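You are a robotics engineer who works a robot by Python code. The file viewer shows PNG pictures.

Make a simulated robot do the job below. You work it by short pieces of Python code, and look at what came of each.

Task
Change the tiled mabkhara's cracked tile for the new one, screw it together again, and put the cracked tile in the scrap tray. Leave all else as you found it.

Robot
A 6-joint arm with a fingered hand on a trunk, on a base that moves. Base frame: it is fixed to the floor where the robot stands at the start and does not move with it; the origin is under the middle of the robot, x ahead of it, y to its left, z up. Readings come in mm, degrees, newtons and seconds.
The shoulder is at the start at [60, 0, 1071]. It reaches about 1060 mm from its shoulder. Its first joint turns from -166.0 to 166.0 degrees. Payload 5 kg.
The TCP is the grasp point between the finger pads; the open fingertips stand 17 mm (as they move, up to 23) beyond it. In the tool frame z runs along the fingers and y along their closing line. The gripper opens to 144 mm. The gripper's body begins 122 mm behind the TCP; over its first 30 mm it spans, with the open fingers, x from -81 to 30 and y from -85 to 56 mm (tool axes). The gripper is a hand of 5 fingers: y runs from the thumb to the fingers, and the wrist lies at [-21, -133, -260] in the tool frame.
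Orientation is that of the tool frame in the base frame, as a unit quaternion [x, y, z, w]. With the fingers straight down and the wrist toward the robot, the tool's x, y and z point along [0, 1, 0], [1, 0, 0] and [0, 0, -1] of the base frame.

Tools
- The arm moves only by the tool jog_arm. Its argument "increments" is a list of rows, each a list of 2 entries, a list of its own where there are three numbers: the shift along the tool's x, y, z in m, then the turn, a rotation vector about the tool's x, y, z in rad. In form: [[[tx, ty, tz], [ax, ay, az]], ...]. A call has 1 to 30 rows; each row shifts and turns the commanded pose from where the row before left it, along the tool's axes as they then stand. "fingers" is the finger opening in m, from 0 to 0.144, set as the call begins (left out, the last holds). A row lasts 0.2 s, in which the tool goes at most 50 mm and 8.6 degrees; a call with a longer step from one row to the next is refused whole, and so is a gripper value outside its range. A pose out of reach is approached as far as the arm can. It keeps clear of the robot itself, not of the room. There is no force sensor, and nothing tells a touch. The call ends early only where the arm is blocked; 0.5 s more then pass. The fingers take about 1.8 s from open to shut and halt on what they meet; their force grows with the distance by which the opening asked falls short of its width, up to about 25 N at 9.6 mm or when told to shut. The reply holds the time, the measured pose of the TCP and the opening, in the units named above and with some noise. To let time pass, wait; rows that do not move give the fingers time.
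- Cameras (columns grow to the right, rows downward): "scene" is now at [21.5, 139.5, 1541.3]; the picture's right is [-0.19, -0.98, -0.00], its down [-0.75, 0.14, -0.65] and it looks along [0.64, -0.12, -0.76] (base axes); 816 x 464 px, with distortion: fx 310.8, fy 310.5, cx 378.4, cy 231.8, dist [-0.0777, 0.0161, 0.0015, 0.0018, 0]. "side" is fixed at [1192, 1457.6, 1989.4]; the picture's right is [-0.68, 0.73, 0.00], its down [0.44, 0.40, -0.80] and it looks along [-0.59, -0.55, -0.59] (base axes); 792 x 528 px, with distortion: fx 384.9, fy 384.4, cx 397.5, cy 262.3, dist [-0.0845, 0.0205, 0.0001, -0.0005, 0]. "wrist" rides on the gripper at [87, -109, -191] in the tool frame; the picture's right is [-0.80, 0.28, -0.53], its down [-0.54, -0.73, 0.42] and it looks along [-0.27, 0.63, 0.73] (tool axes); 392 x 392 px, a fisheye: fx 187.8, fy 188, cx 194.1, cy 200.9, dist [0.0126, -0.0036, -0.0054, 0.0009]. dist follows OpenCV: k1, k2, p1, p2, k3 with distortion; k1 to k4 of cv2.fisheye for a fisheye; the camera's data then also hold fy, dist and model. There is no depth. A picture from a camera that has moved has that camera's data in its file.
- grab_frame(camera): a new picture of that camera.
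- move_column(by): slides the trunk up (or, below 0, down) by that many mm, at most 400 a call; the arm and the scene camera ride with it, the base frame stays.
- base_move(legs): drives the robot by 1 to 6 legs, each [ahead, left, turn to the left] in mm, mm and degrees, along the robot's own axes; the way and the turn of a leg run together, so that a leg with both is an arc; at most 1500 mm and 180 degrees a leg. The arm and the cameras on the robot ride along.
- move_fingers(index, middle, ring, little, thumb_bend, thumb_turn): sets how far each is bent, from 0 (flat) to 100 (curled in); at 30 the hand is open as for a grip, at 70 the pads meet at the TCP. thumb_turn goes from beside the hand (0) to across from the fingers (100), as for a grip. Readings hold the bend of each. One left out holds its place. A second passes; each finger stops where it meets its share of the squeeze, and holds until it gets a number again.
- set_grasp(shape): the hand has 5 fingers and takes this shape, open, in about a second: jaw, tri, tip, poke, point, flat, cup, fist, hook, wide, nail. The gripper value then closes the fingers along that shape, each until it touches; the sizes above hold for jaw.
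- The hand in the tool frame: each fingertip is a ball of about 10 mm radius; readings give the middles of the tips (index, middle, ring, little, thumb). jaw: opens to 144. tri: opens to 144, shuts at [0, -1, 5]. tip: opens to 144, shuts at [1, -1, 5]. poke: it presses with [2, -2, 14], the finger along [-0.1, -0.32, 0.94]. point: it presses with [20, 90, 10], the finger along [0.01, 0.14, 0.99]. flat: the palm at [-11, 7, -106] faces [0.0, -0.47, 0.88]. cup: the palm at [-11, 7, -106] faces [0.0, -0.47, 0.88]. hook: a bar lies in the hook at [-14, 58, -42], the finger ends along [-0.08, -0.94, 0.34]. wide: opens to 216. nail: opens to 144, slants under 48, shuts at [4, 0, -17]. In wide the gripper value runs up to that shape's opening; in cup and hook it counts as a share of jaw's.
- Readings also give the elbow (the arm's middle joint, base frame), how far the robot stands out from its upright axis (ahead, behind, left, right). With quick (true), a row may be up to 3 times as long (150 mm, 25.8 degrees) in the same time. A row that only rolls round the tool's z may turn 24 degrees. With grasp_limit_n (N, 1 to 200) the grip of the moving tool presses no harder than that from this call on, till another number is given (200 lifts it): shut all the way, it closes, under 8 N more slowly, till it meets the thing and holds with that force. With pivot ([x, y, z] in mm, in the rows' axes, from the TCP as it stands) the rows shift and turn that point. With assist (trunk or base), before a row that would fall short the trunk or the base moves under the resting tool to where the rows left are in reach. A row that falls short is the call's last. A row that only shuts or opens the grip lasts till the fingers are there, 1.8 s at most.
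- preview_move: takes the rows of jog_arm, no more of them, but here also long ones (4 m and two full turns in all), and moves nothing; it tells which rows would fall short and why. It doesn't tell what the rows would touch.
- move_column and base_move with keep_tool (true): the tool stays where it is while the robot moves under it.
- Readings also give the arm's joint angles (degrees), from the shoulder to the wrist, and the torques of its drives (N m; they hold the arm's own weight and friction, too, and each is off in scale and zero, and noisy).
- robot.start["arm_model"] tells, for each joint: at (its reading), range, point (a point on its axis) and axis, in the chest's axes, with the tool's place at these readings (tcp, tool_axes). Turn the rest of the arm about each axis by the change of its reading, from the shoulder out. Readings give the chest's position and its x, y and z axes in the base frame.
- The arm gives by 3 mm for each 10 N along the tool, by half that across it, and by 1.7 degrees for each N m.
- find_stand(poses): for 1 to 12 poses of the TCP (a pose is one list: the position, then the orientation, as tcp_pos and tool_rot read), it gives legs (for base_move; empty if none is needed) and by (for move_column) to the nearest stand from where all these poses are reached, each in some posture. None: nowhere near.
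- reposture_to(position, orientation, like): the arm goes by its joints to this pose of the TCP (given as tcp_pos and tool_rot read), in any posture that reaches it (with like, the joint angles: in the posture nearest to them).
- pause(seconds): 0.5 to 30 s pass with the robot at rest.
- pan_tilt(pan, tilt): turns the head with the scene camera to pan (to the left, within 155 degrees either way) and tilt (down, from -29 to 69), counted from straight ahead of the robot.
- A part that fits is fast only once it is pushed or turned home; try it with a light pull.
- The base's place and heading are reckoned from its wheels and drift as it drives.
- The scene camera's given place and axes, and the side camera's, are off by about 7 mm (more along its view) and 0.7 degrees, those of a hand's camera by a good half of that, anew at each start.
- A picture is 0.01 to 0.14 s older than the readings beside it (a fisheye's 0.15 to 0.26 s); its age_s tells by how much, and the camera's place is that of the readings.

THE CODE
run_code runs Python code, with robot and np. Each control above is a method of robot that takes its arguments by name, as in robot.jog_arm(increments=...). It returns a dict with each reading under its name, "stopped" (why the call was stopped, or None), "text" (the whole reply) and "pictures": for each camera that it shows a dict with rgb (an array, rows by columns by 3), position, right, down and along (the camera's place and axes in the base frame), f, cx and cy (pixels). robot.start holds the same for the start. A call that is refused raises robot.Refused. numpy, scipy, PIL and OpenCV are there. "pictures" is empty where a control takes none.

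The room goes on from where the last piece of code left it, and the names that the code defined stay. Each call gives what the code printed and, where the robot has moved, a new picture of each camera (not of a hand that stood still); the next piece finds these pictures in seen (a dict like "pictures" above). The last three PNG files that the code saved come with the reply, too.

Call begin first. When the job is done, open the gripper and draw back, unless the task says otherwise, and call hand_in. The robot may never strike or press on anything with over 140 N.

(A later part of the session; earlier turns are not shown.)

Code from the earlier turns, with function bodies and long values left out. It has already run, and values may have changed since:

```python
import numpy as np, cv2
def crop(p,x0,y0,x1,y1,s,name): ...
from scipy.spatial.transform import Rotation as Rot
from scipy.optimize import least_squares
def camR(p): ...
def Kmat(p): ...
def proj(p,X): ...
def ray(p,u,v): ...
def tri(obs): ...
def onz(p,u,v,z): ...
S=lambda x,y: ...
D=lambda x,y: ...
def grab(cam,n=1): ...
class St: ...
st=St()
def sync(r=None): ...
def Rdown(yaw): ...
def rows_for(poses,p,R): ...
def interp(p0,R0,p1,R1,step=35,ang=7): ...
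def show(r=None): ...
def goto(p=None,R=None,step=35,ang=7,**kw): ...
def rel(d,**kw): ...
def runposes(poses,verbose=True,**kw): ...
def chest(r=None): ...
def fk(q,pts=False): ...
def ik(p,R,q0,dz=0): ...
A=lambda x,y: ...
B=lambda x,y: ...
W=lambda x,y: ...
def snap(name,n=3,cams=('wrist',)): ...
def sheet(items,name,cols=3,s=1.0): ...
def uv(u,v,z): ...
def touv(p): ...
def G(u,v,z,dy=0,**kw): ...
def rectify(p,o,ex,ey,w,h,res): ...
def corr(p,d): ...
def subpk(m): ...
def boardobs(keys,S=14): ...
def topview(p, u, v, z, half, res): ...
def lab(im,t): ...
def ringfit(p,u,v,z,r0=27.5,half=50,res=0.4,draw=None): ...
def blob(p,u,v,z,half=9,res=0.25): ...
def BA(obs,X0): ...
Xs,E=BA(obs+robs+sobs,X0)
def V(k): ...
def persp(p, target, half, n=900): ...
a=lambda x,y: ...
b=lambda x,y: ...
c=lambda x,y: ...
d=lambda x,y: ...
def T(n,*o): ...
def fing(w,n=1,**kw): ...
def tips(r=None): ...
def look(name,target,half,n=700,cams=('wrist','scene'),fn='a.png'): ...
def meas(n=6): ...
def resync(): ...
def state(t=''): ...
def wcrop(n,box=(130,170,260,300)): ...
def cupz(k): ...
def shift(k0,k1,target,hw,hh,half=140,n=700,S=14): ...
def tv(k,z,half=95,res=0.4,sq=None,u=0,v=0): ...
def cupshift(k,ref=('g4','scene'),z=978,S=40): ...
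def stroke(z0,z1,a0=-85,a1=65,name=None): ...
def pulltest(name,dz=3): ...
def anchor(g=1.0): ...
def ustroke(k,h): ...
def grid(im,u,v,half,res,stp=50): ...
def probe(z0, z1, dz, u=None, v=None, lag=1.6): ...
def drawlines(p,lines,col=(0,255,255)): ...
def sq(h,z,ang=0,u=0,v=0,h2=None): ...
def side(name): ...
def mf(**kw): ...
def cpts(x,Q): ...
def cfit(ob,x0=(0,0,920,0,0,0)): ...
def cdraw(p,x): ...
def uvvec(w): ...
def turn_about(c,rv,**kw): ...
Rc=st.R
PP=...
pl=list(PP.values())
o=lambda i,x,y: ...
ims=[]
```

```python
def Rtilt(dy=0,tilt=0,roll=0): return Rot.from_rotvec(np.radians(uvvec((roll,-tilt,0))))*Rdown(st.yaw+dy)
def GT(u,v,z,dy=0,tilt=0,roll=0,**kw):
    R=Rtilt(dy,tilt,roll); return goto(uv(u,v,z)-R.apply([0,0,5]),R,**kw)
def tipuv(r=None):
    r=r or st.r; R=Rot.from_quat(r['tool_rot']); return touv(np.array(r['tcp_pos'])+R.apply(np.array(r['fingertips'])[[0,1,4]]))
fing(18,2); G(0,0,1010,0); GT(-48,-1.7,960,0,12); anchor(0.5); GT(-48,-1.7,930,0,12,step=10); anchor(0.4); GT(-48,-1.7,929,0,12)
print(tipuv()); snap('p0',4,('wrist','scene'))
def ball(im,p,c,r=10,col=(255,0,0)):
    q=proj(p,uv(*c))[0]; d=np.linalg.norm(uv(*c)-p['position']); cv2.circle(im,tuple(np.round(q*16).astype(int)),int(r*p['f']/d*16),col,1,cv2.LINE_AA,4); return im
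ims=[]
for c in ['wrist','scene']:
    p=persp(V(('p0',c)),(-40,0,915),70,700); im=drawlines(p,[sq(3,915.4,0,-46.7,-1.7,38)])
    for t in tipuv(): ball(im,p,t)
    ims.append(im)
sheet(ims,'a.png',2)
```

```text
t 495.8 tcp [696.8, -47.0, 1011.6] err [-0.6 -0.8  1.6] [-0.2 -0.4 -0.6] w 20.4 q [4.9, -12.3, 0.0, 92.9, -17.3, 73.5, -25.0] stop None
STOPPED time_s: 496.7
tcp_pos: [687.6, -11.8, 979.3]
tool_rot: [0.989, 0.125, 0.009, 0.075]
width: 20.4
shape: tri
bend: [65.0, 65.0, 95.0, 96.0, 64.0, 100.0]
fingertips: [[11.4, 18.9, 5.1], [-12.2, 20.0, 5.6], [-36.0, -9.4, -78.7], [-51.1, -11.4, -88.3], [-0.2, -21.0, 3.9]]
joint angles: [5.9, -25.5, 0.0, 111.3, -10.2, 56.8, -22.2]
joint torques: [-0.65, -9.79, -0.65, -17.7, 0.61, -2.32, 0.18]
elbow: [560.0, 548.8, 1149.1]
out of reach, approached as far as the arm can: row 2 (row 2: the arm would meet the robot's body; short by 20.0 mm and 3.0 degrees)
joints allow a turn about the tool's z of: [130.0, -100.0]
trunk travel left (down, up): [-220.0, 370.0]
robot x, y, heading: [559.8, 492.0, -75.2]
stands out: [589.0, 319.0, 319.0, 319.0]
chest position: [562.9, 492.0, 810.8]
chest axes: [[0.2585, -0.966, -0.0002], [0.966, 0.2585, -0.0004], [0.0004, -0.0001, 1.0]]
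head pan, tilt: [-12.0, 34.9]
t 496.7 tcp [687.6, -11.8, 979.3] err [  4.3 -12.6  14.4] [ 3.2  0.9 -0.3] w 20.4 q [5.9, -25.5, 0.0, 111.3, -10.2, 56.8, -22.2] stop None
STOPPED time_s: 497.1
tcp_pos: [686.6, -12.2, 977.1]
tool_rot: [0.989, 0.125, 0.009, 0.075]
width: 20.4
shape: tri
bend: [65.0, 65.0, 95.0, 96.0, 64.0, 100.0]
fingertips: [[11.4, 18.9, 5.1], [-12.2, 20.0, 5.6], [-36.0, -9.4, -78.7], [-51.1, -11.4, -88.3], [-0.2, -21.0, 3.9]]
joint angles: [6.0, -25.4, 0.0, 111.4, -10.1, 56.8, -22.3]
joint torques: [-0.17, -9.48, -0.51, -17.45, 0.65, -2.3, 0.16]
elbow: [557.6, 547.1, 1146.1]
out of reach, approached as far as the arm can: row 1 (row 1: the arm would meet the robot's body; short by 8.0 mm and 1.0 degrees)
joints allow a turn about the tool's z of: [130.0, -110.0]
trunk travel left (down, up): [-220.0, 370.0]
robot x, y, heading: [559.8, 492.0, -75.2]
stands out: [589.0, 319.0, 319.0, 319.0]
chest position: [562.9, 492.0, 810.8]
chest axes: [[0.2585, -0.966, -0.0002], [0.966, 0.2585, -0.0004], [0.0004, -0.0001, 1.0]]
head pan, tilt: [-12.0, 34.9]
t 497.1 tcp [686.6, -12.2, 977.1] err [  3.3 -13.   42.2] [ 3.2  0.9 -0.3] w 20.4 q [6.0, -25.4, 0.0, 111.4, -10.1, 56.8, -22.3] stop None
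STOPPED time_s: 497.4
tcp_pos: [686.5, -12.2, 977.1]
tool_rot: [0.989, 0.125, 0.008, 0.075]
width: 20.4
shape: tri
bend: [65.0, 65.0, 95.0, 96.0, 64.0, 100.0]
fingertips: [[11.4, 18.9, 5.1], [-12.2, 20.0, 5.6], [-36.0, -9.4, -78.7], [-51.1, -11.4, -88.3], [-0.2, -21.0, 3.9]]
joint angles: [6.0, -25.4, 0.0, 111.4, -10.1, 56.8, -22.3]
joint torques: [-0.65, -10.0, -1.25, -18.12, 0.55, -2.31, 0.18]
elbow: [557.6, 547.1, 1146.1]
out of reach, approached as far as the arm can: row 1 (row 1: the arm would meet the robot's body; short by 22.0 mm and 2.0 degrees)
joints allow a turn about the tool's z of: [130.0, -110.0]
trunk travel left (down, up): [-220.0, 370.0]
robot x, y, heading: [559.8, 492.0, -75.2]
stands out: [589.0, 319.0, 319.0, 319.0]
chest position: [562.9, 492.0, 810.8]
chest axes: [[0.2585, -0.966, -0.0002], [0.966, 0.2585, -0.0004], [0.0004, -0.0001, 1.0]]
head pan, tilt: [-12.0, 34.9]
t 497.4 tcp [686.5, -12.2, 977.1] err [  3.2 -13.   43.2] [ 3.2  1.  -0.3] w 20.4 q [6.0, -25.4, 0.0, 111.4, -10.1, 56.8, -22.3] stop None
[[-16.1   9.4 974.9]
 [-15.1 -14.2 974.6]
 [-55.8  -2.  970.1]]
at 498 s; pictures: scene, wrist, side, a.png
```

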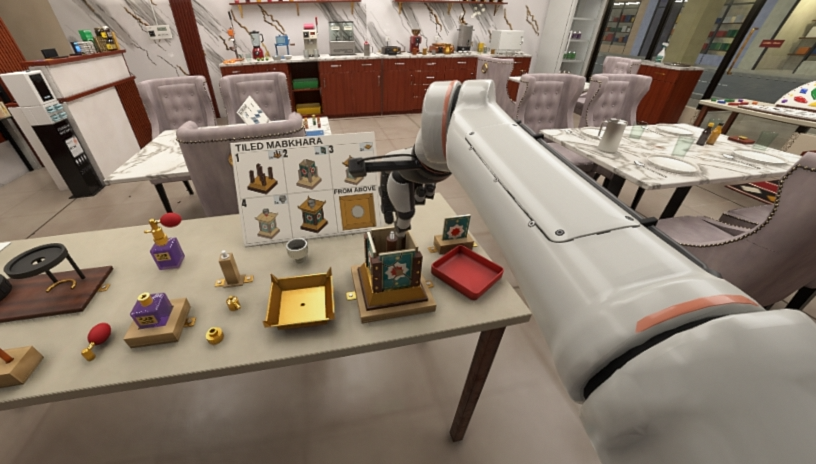

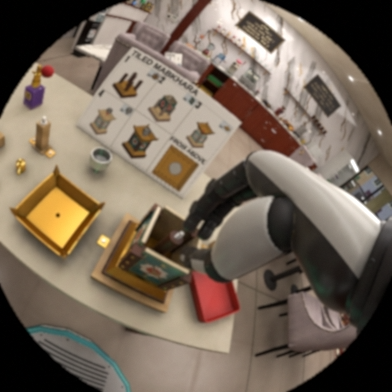

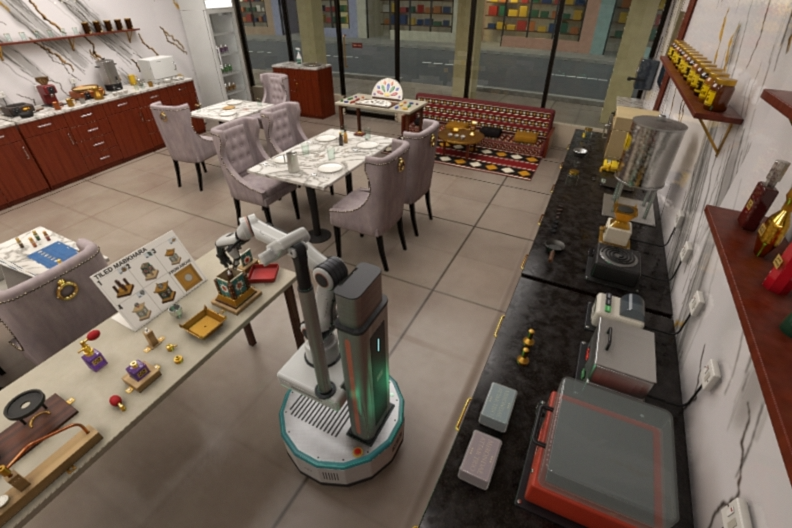

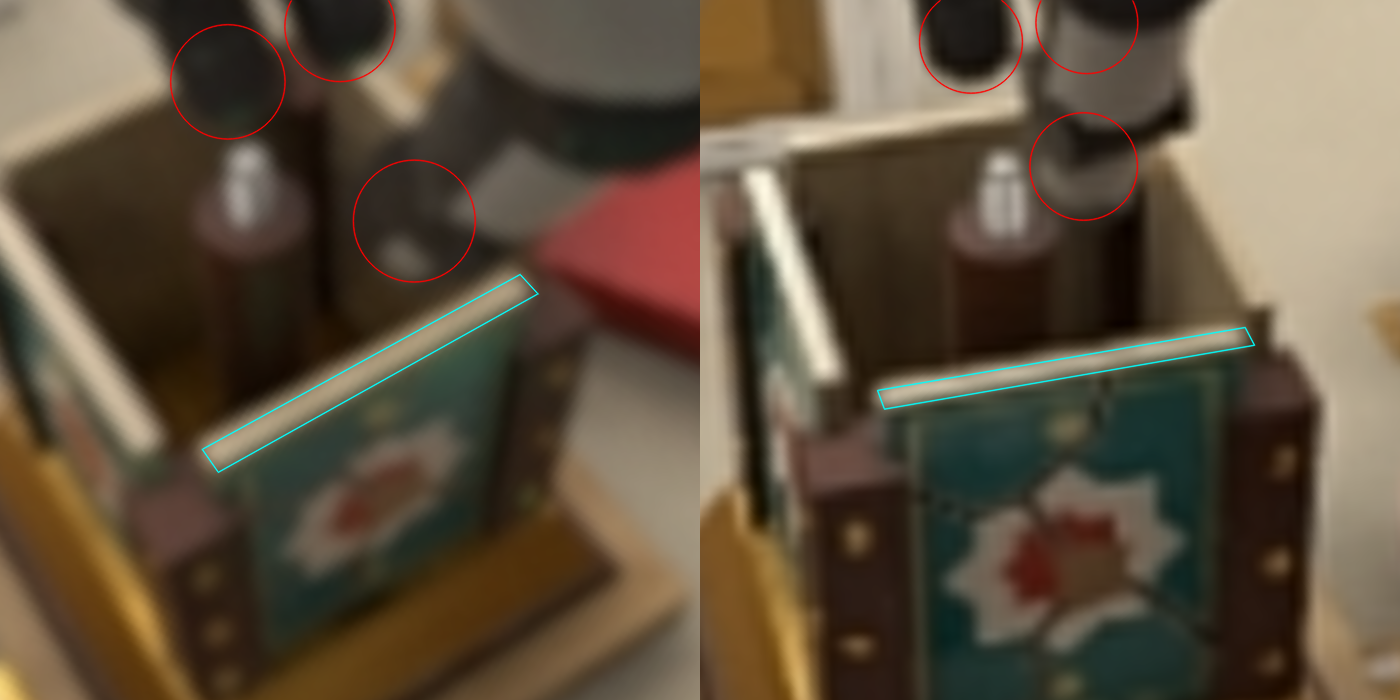

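```python
class Stop(Exception): pass
_rp=runposes
def runposes(poses,verbose=True,**kw):
    r=_rp(poses,verbose,**kw)
    if st.bad: raise Stop()
    return r
for dz in [0,100,200,260]:
    for tilt in [0,6,12]:
        print(dz,tilt,[ik(uv(-47,-2,z)-Rtilt(0,tilt).apply([0,0,5]),Rtilt(0,tilt),st.r['joint angles'],dz)[0][[1,3,5]].round(0).tolist() for z in [905,960,1020]])
```

```text
0 0 [[-22.0, 115.0, 58.0], [-21.0, 107.0, 67.0], [-19.0, 96.0, 77.0]]
0 6 [[-27.0, 121.0, 50.0], [-26.0, 112.0, 59.0], [-24.0, 102.0, 69.0]]
0 12 [[-31.0, 126.0, 42.0], [-30.0, 118.0, 51.0], [-28.0, 108.0, 60.0]]
100 0 [[-20.0, 128.0, 42.0], [-22.0, 121.0, 51.0], [-22.0, 113.0, 61.0]]
100 6 [[-25.0, 133.0, 33.0], [-26.0, 127.0, 43.0], [-26.0, 118.0, 53.0]]
100 12 [[-29.0, 139.0, 25.0], [-30.0, 132.0, 35.0], [-31.0, 124.0, 45.0]]
200 0 [[-14.0, 137.0, 23.0], [-18.0, 133.0, 33.0], [-21.0, 126.0, 44.0]]
200 6 [[-17.0, 143.0, 14.0], [-22.0, 138.0, 25.0], [-25.0, 132.0, 36.0]]
200 12 [[-20.0, 148.0, 7.0], [-26.0, 143.0, 17.0], [-29.0, 137.0, 28.0]]
260 0 [[-7.0, 141.0, 11.0], [-14.0, 138.0, 22.0], [-18.0, 133.0, 33.0]]
260 6 [[-10.0, 146.0, 5.0], [-17.0, 143.0, 13.0], [-22.0, 138.0, 25.0]]
260 12 [[-11.0, 151.0, -12.0], [-19.0, 148.0, 7.0], [-26.0, 143.0, 17.0]]
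at 498 s; pictures: none, as the robot has not moved
```

```python
G(0,0,1020,0)
r=robot.base_move(legs=[[-65,0,0]]); sync(r); print(r['robot x, y, heading'],touv(st.p))
for n,a in [('r1',(0,0,1000,0)),('r2',(40,-70,1000,20)),('r3',(-40,-100,990,30))]:
    G(*a); snap(n,4,('wrist','scene'))
rk=[(n,c) for n in ['r1','r2','r3'] for c in ['wrist','scene']]
ob=[o_ for o_ in boardobs([('s','wrist')]+rk) if o_[0] in rk]
for k in rk:
    if k[1]=='wrist':
        for nm in ['sL','sR']:
            c=touv(Xs[nm]); b=blob(V(k),c[0],c[1],c[2]); print(k,nm,None if b is None else (b[0]-c,round(b[1])))
            if b and b[1]>12: ob.append((k,nm,proj(V(k),uv(*b[0]))[0]))
def reg(ob):
    def f(x):
        Q=Rot.from_rotvec([0,0,np.radians(x[3])]); return np.concatenate([(proj(V(k),Q.apply(Xs[j]-st.O)+st.O+x[:3])[0]-q)*(2 if isinstance(j,str) else 1) for k,j,q in ob])
    s=least_squares(f,np.zeros(4),loss='soft_l1',f_scale=.4); print(s.x.round(2).tolist(),np.sqrt(np.mean(s.fun**2)),len(ob)); return s.x
xr=reg(ob); reg([o_ for o_ in ob if o_[0][1]=='wrist'])
```

```text
t 498.8 tcp [697.7, -46.0, 1020.6] err [0.3 0.2 0.6] [ 0.6 -0.2 -0.1] w 20.4 q [4.8, -11.2, 0.0, 90.1, -18.1, 76.2, -26.4] stop None
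[548.5, 555.7, -75.0] [ -64.7    0.5 1020.4]
t 500.9 tcp [696.9, -45.5, 999.9] err [-0.5  0.7 -0.1] [ 0.6 -0.   0.1] w 20.4 q [4.3, -1.7, 0.0, 83.7, -17.1, 72.5, -24.7] stop None
t 502.5 tcp [640.5, -101.5, 999.9] err [ 0.7  1.2 -0.1] [0.1 0.  0.1] w 20.4 q [16.9, 11.0, 0.0, 68.9, -1.6, 83.7, -62.7] stop None
t 504.1 tcp [590.2, -33.4, 989.5] err [-0.3 -0.5 -0.5] [-0.2 -0.1  0.1] w 20.4 q [25.2, 2.5, 0.0, 80.7, 4.2, 89.9, -83.8] stop None
('r1', 'wrist') sL (array([ 0.3, -0.4,  0. ]), 29)
('r1', 'wrist') sR None
('r2', 'wrist') sL (array([ 0.3, -1.2,  0. ]), 23)
('r2', 'wrist') sR (array([-0. , -0.1,  0. ]), 19)
('r3', 'wrist') sL None
('r3', 'wrist') sR (array([-0.8,  1.6,  0. ]), 27)
[-0.26, -0.03, -0.82, 0.05] 0.333151691249532 82
[-0.36, 0.08, -0.31, 0.01] 0.44538529257528575 43
at 505 s; pictures: scene, wrist, side
```

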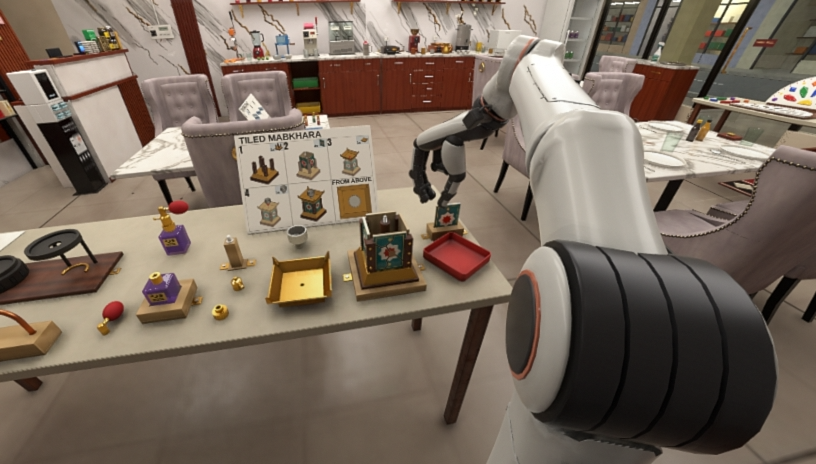

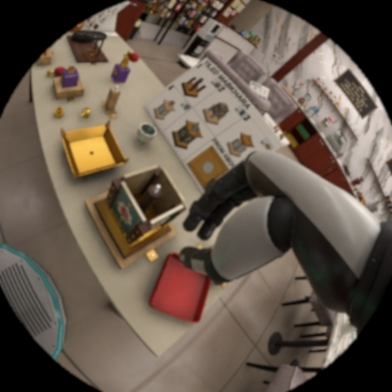

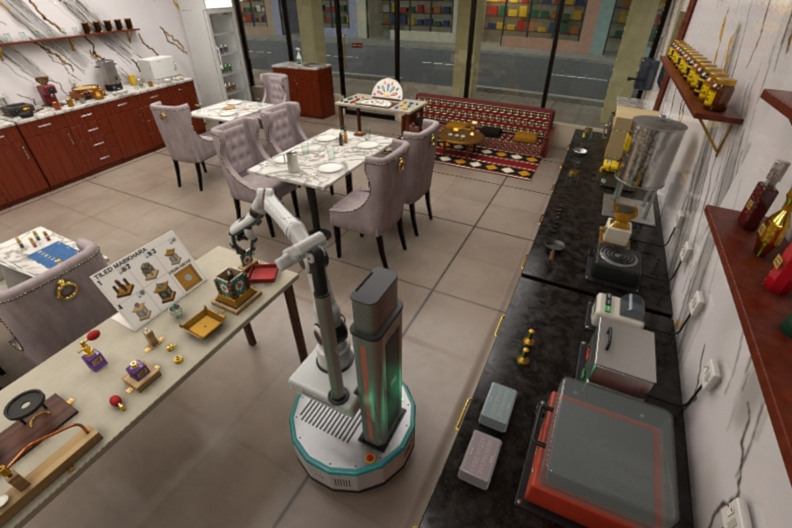

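```python
GT(-48,-1.7,985,0,12); anchor(0.5); GT(-48,-1.7,950,0,12,step=12); anchor(0.4); GT(-48,-1.7,930,0,12,step=8)
print(tipuv()); snap('p0',4,('wrist','scene'))
def pview(name,tg=(-40,0,915),half=70,L=None,n=700,fn='a.png',balls=True):
    ims=[];ps=[]
    for c in ['wrist','scene']:
        p=persp(V((name,c)),tg,half,n); im=drawlines(p,L if L is not None else [sq(3,915.4,0,-46.7,-1.7,38)])
        if balls:
            for t in tipuv(): ball(im,p,t)
        ims.append(im); ps.append(p)
    sheet(ims,fn,2); return ps
pview('p0')
```

```text
t 506.1 tcp [682.1, 0.8, 992.2] err [-1.2 -0.   2.3] [-0.2  0.1 -0.3] w 20.4 q [5.4, -19.4, 0.0, 106.6, -8.2, 51.1, -20.5] stop None
t 507.2 tcp [683.9, 1.6, 955.2] err [0.6 0.8 0.3] [-0.   0.  -0.1] w 20.4 q [5.3, -19.9, 0.0, 111.9, -5.8, 45.5, -19.8] stop None
t 508.2 tcp [684.0, 1.7, 934.3] err [ 0.7  0.9 -0.6] [-0.  0. -0.] w 20.4 q [5.3, -20.2, 0.0, 114.9, -4.5, 42.3, -19.4] stop None
[[-30.2  10.6 933.2]
 [-29.  -13.  933. ]
 [-69.5  -1.  926.1]]
at 509 s; pictures: scene, wrist, side, a.png
```

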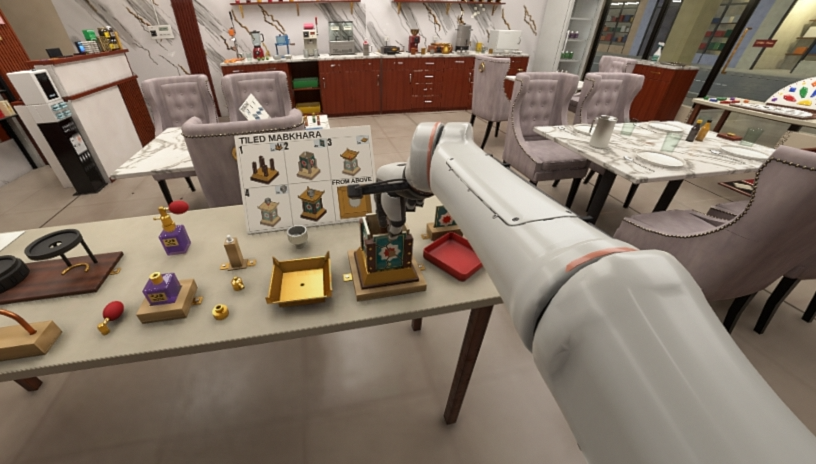

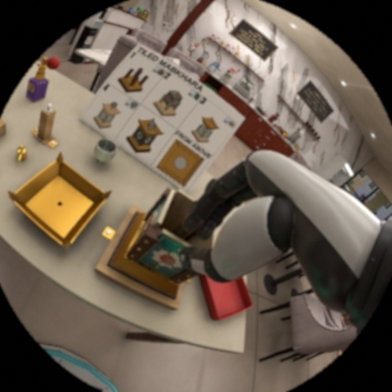

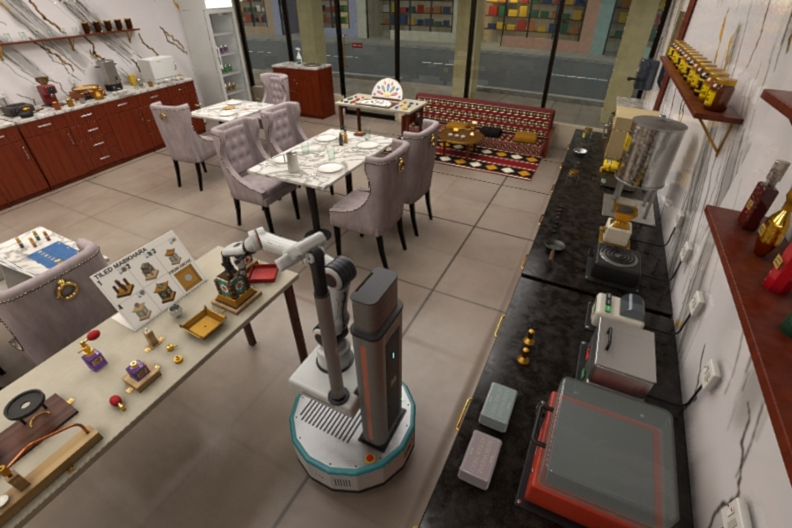

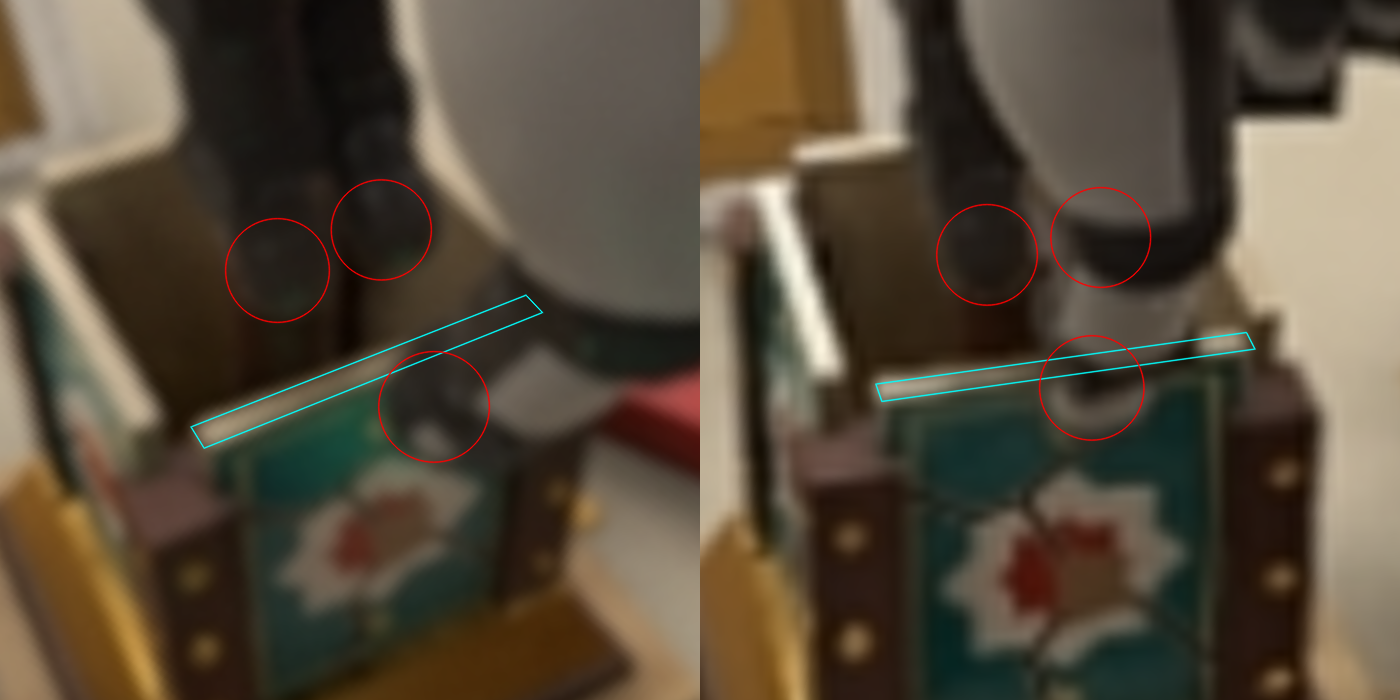

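```python
GT(-47.5,-1.7,915,0,12,step=5); GT(-47,-1.7,903,0,12,step=4); print(tipuv(),st.r['joint torques'])
fing(0,1,grasp_limit_n=15); st.r=robot.pause(seconds=1); tips(); print(tipuv(),touv(st.r['tcp_pos'])-touv(st.p))
snap('p1',3,('wrist','scene'))
rel([0,0,15],step=3); tips(); print(st.r['joint torques'])
snap('p2',3,('wrist','scene')); pview('p2',(-45,0,900),80)
```

```text
t 509.7 tcp [683.4, -0.0, 919.7] err [-0.  -0.3 -0.2] [-0.  -0.1 -0. ] w 20.4 q [5.4, -19.9, 0.0, 116.9, -3.4, 39.7, -19.2] stop None
t 510.8 tcp [682.6, -0.8, 911.3] err [-1.  -0.6  3.4] [-0.3 -0.1  0.3] w 20.4 q [5.8, -19.9, 0.0, 118.1, -1.6, 38.2, -20.7] stop None
[[-28.2   8.7 910.3]
 [-28.2 -15.4 910.6]
 [-67.4  -3.1 903. ]] [-0.69, -8.7, -0.75, -13.11, 0.63, -1.1, 0.15]
tri 2.7 [69.0, 70.0, 100.0, 100.0, 69.0, 100.0] [[13.1, 9.9, 6.3], [-12.5, 11.4, 5.7], [-34.8, -7.1, -92.5], [-52.5, -8.2, -100.6], [0.6, -12.4, 3.6]]
[[-37.8  11.6 903.5]
 [-36.4 -14.  904.4]
 [-60.2  -0.9 901.5]] [-0.7  0.2 -0.3]
t 515.3 tcp [682.8, 0.6, 920.2] err [-0.8  0.8 -2.7] [0.2 0.1 0.2] w 2.7 q [5.5, -19.8, 0.0, 116.5, -3.2, 40.4, -20.0] stop None
tri 2.7 [69.0, 70.0, 100.0, 100.0, 69.0, 100.0] [[13.1, 9.9, 6.3], [-12.5, 11.4, 5.7], [-35.9, -6.1, -92.9], [-52.5, -8.2, -100.6], [0.6, -12.4, 3.6]]
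[-1.28, -14.73, 0.03, -19.09, 0.94, -2.09, 0.24]
at 516 s; pictures: scene, wrist, side, a.png
```

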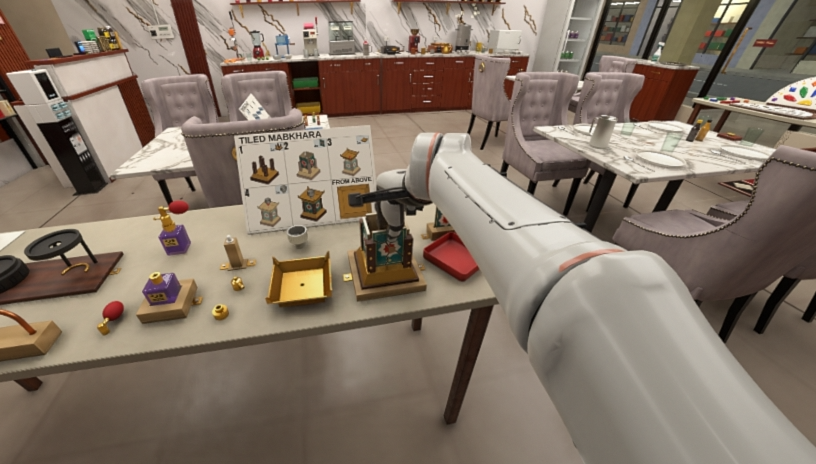

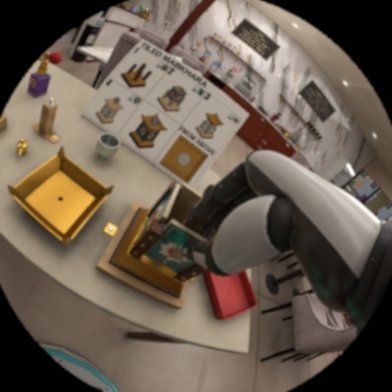

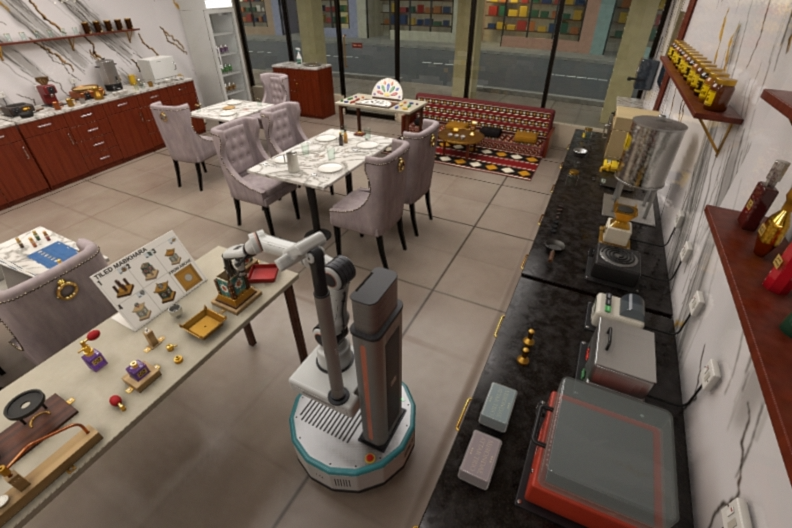

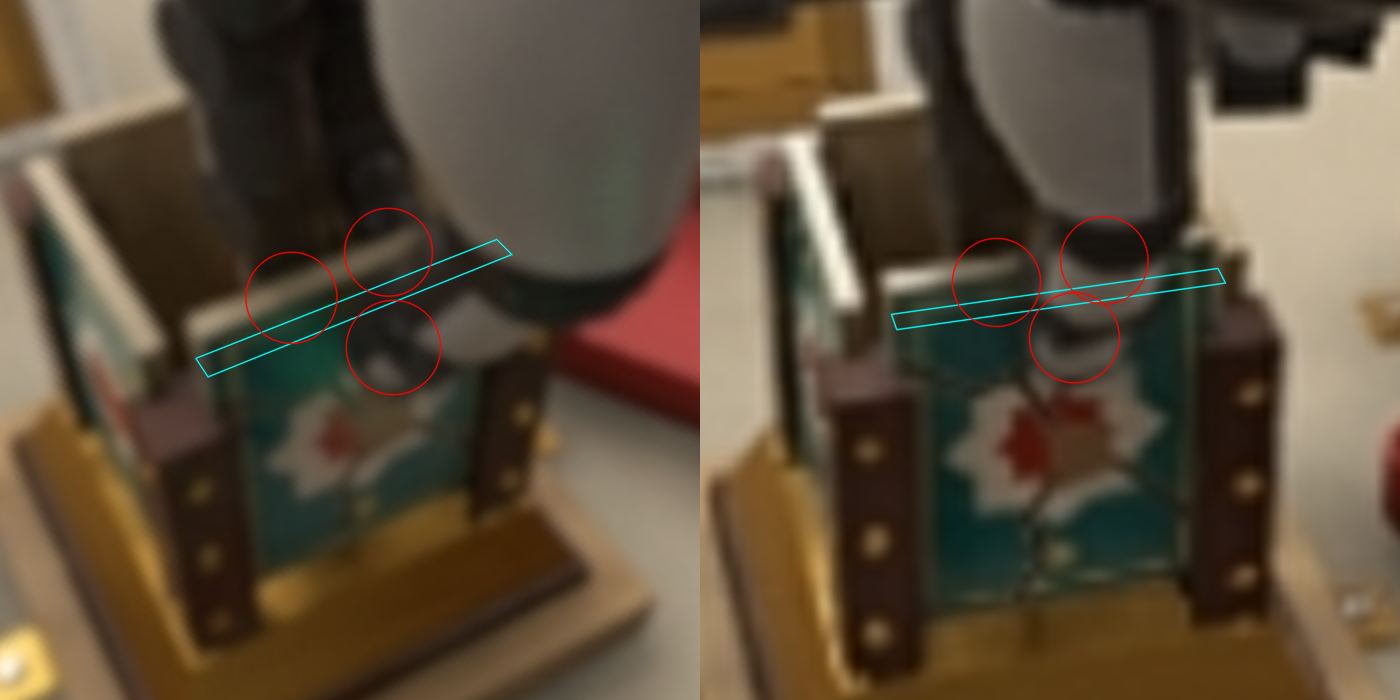

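```python
GT(-46.5,-1.7,950,0,7,step=5,ang=1); print(st.r['joint torques']); tips()
GT(-46.5,-1.7,975,0,6,step=5,ang=1); print(st.r['joint torques']); snap('p3',3,('wrist','scene'))
GT(-46.5,-1.7,1005,0,6,step=4,ang=1); print(st.r['joint torques']); tips(); print(tipuv())
snap('p4',4,('wrist','scene'))
def tileL(u,v,zt,h=98,w=38,t=3): return [sq(t,zt,0,u,v,w),[(u-t,v+w,zt),(u-t,v+w,zt-h),(u-t,v-w,zt-h),(u-t,v-w,zt)]]
pview('p4',(-45,0,950),90,tileL(-46.7,-1.7,1016),n=900,balls=False)
```

```text
t 517.6 tcp [684.4, -1.3, 953.9] err [ 0.6 -0.2 -1.1] [-0.  -0.1  0. ] w 3.1 q [5.3, -16.1, 0.0, 106.8, -8.9, 53.1, -21.1] stop None
[-0.76, -14.4, -0.56, -17.81, 0.55, -2.42, 0.22]
tri 3.1 [70.0, 70.0, 100.0, 100.0, 69.0, 100.0] [[11.6, 9.9, 6.1], [-12.9, 9.3, 3.9], [-35.9, -6.1, -92.9], [-52.5, -8.2, -100.6], [-0.7, -12.6, 4.1]]
t 519.3 tcp [684.3, -2.5, 979.9] err [ 0.5 -1.4 -0.1] [-0.1 -0.3  0. ] w 3.3 q [5.3, -14.9, 0.0, 101.8, -10.8, 58.6, -22.3] stop None
[-0.48, -14.48, -0.27, -17.84, 0.5, -2.19, 0.19]
t 521.6 tcp [684.8, -0.7, 1008.8] err [ 1.   0.4 -1.2] [-0.1 -0.3  0. ] w 3.3 q [5.3, -14.1, 0.0, 97.0, -12.6, 63.5, -23.4] stop None
[0.0, -14.93, -0.38, -17.61, 0.6, -2.21, 0.14]
tri 3.3 [70.0, 70.0, 100.0, 100.0, 69.0, 100.0] [[12.3, 9.0, 6.7], [-12.3, 10.1, 5.1], [-35.9, -6.1, -92.9], [-52.5, -8.2, -100.6], [-0.7, -12.6, 4.1]]
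[[ -37.6   11.7 1003.2]
 [ -36.6  -12.9 1004.8]
 [ -59.3   -1.3 1003.4]]
at 522 s; pictures: scene, wrist, side, a.png
```

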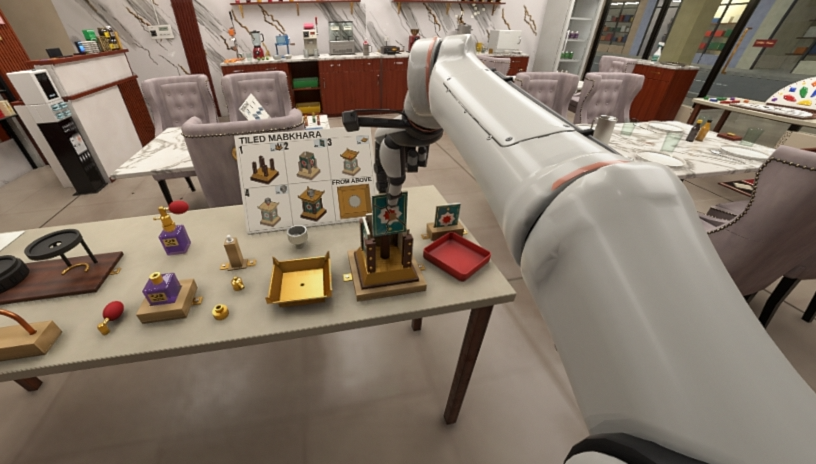

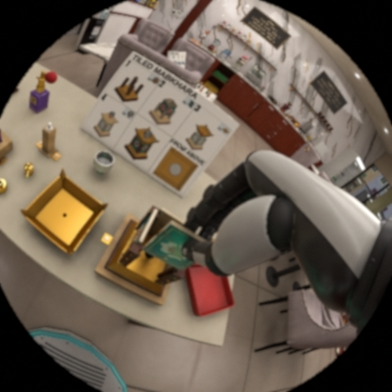

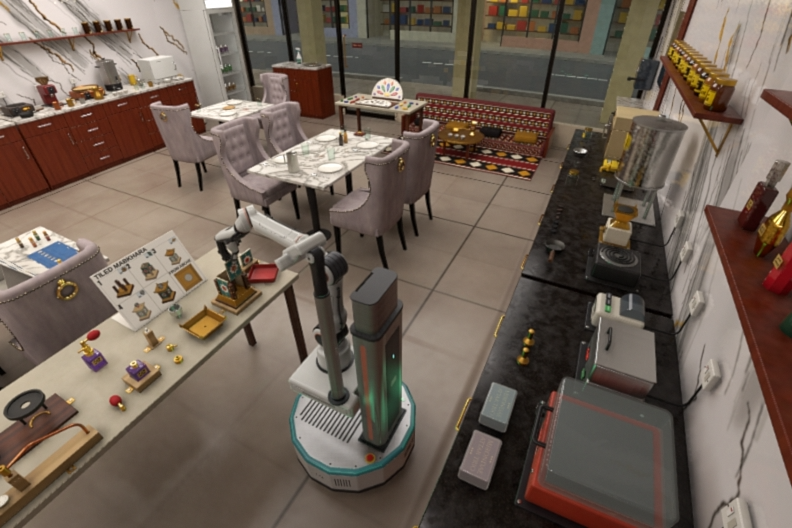

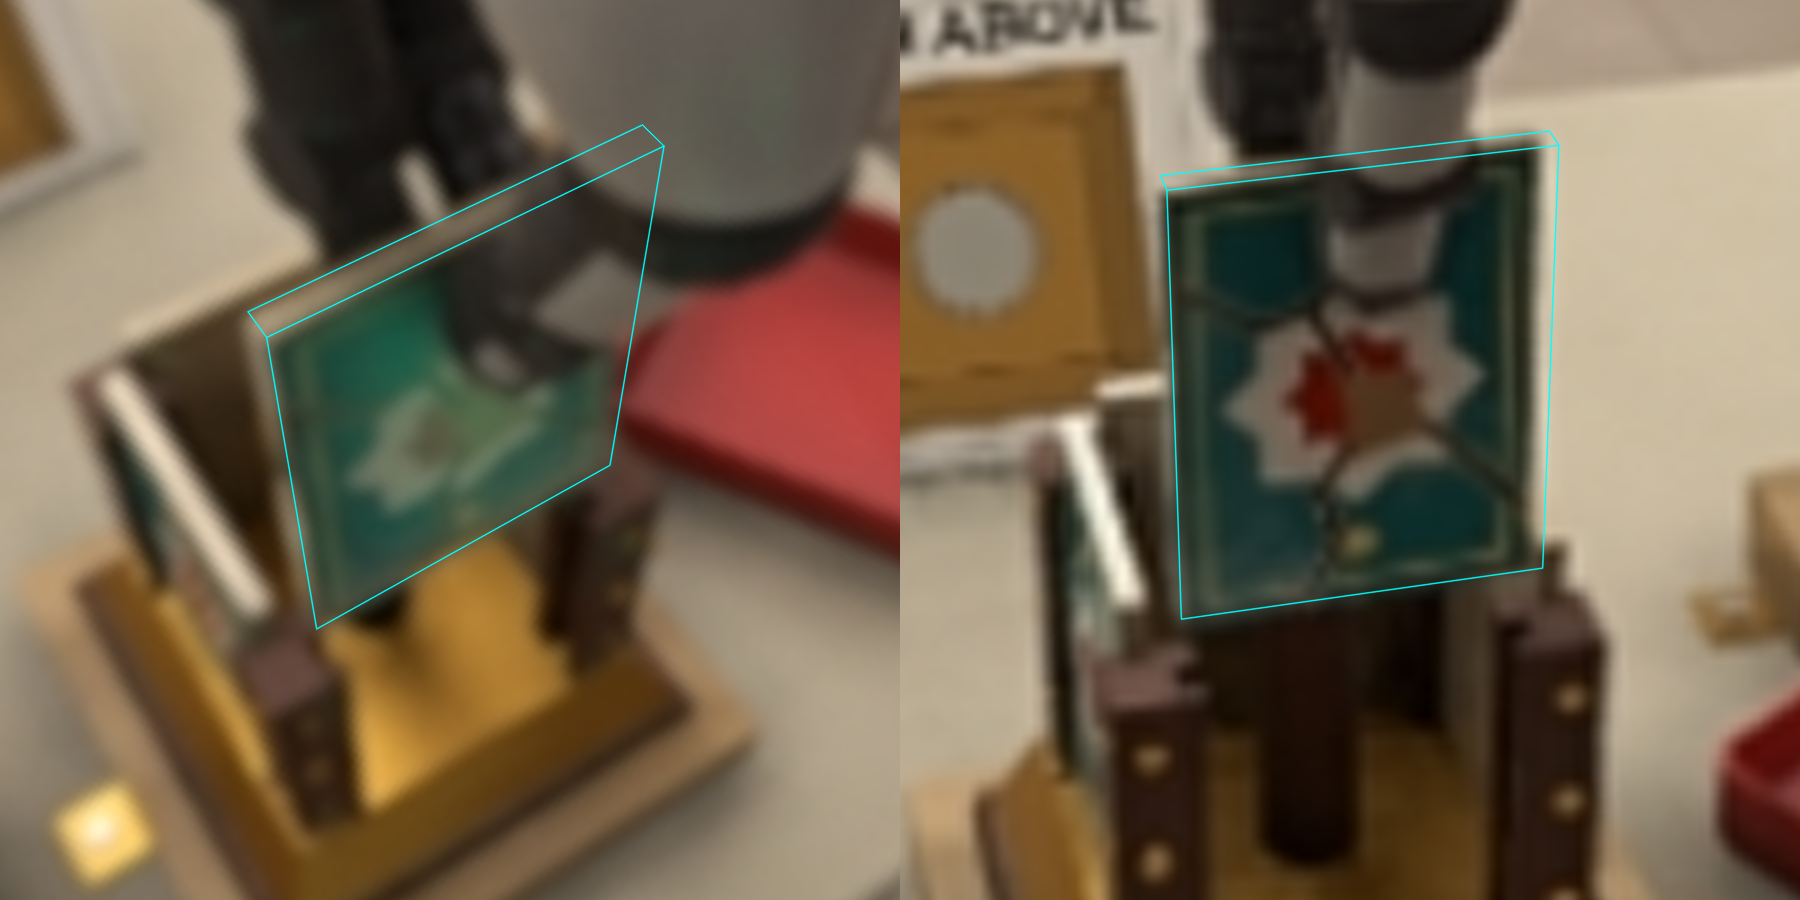

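```python
GT(-46.5,-1.7,1040,0,6,step=10)
sheet([grid(topview(V(k),50,-210,z,130,0.42),50,-210,130,0.42,20) for z in [783] for k in [('t1','wrist'),('t3','wrist'),('s1','scene')]]+[grid(topview(V(k),130,-215,z,65,0.21),130,-215,65,0.21,20) for z in [868] for k in [('t1','wrist'),('t3','wrist'),('t4','wrist')]],'a.png',3)
```

```text
t 523.3 tcp [684.7, -0.6, 1043.8] err [ 0.9  0.5 -1.2] [ 0.  -0.5  0.1] w 3.3 q [5.3, -12.6, 0.0, 90.6, -14.8, 69.4, -24.7] stop None
at 523 s; pictures: scene, wrist, side, a.png
```

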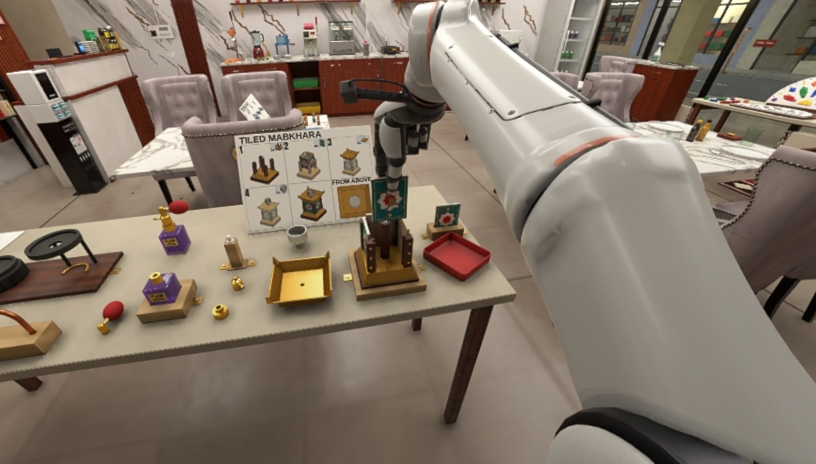

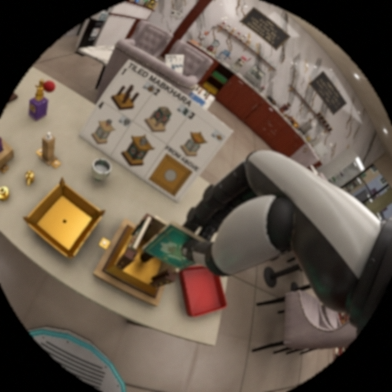

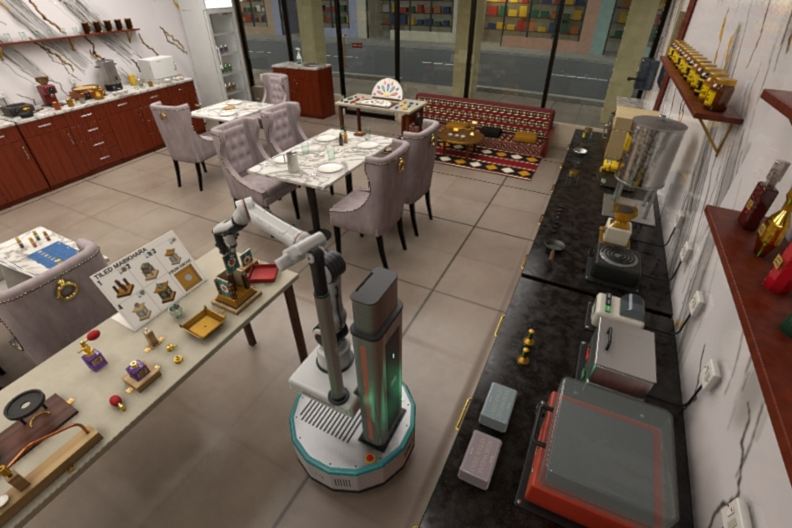

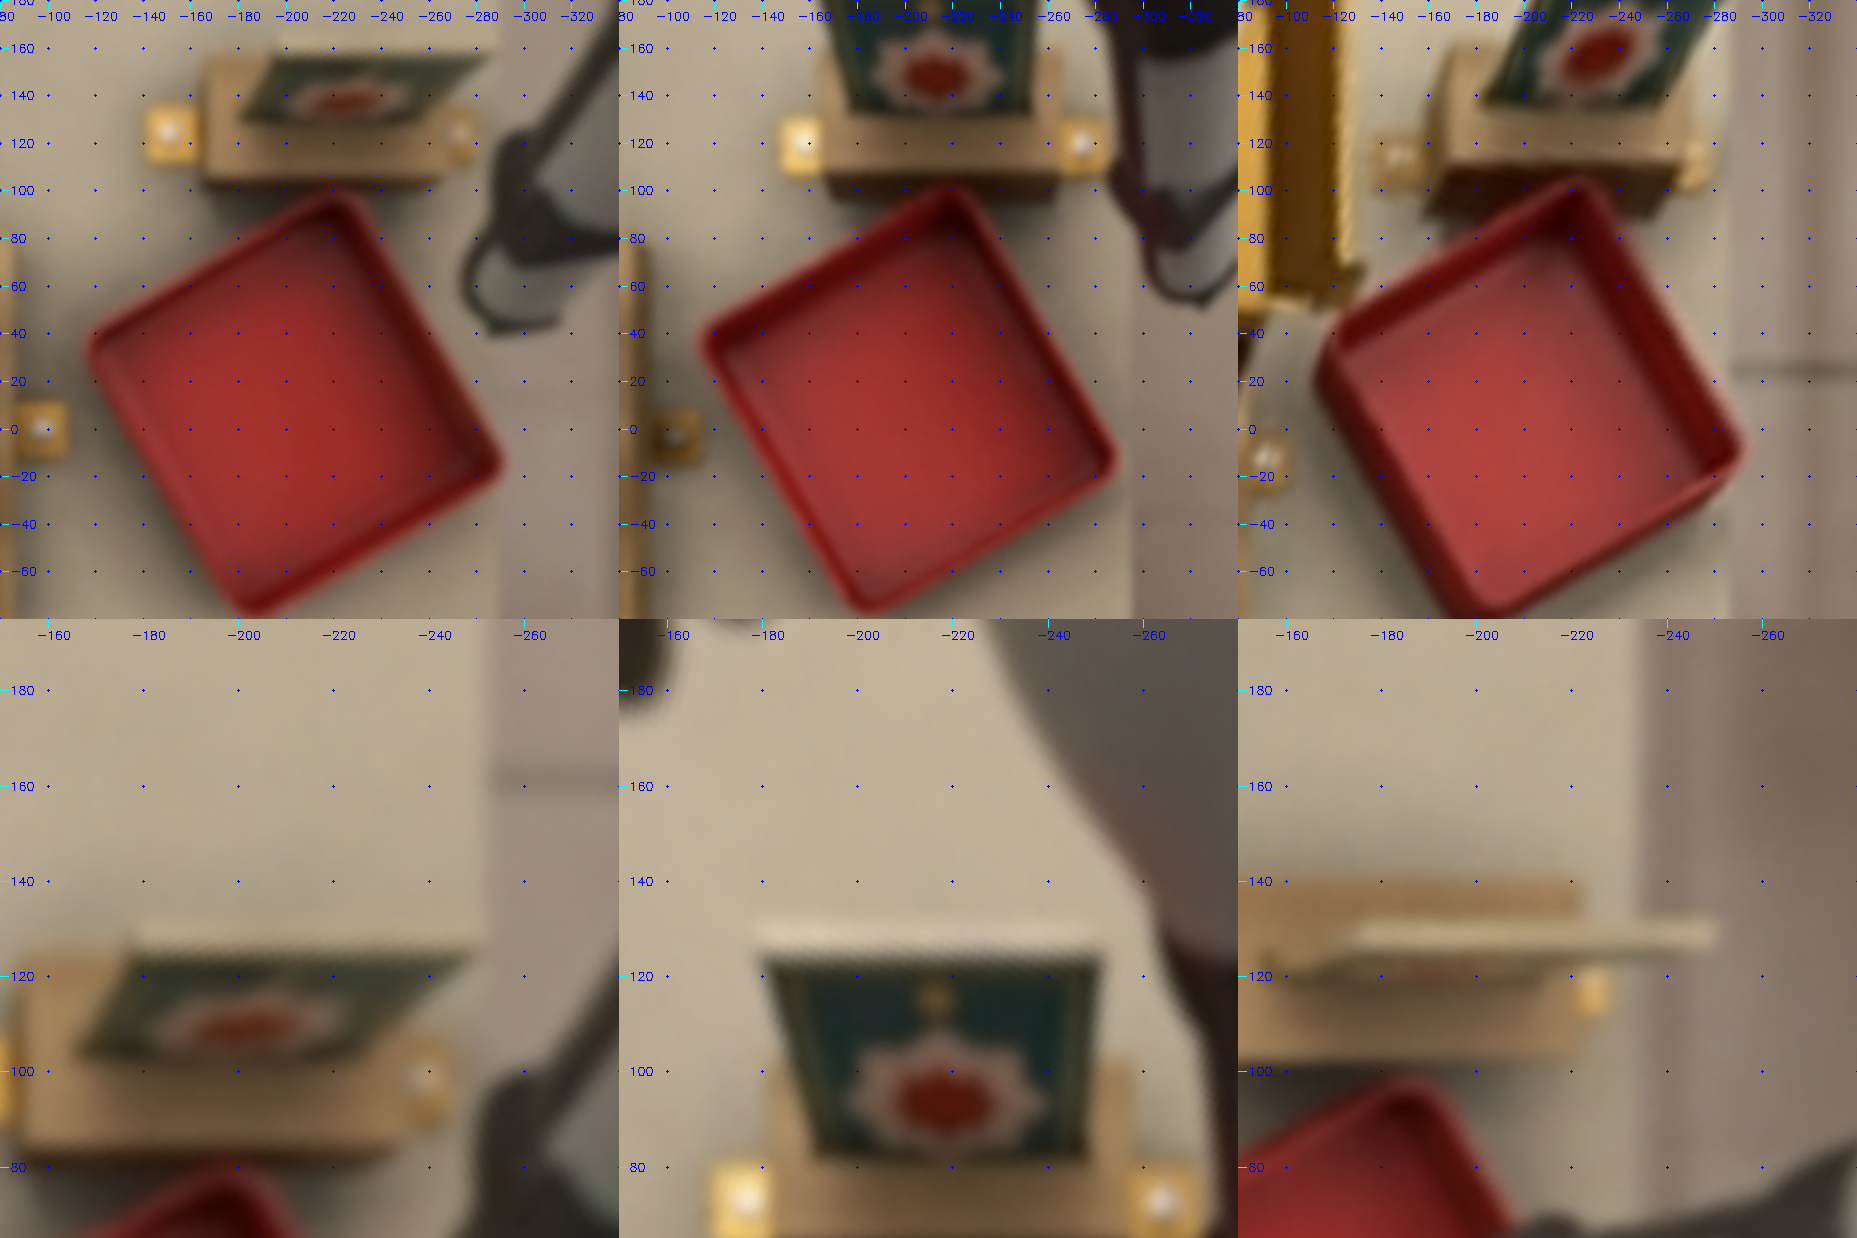

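```python
def Rlean(dy,tilt): return Rdown(st.yaw+dy)*Rot.from_rotvec([-np.radians(tilt),0,0])
print(touv(st.O+Rlean(0,30).apply([0,0,1])*100), touv(st.O+Rtilt(0,30).apply([0,0,1])*100))
dvec=np.array([np.cos(np.radians(31)),np.sin(np.radians(31))]); tc=np.array([11,-203.])
def trayP(s,z,tilt): 
    R=Rlean(31,tilt); c=tc+s*dvec; return uv(c[0],c[1],z)-R.apply([0,0,5]),R
path=[(uv(-20,-200,1040),Rlean(15,6)),trayP(-10,960,25),trayP(-14,890,58),trayP(-14,819,58),trayP(-35,795,50),trayP(-80,850,50)]
p,R=st.p,st.R; q=st.r['joint angles']
for P_,R_ in path:
    for a_,b_ in interp(p,R,P_,R_): q,e=ik(a_,b_,q)
    print(q,round(e)); p,R=P_,R_
print(robot.preview_move(increments=rows_for(path,st.p,st.R))['text'])
```

```text
[ 50.    0.  -86.6] [ 50.    0.  -86.6]
[ 34.8   7.3   0.   70.    6.7  88.4 -76.4] 0
[  43.7   10.5    0.    86.    37.3   87.1 -113.9] 0
[  51.    18.6    0.   108.4   66.1  104.6 -160.6] 0
[  51.    25.4    0.   110.4   65.6  106.5 -170.2] 0
[  52.6   23.4    0.   110.5   61.6  100.1 -164.7] 0
[  57.8   17.9    0.   109.4   55.2  105.4 -160.4] 0
every row is in reach
fingertips at the last pose, as now bent (base frame): [[461.0, -49.0, 854.0], [444.0, -66.0, 856.0], [366.0, -24.0, 906.0], [350.0, -31.0, 909.0], [442.0, -47.0, 839.0]]
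at 523 s; pictures: scene, wrist, side
```

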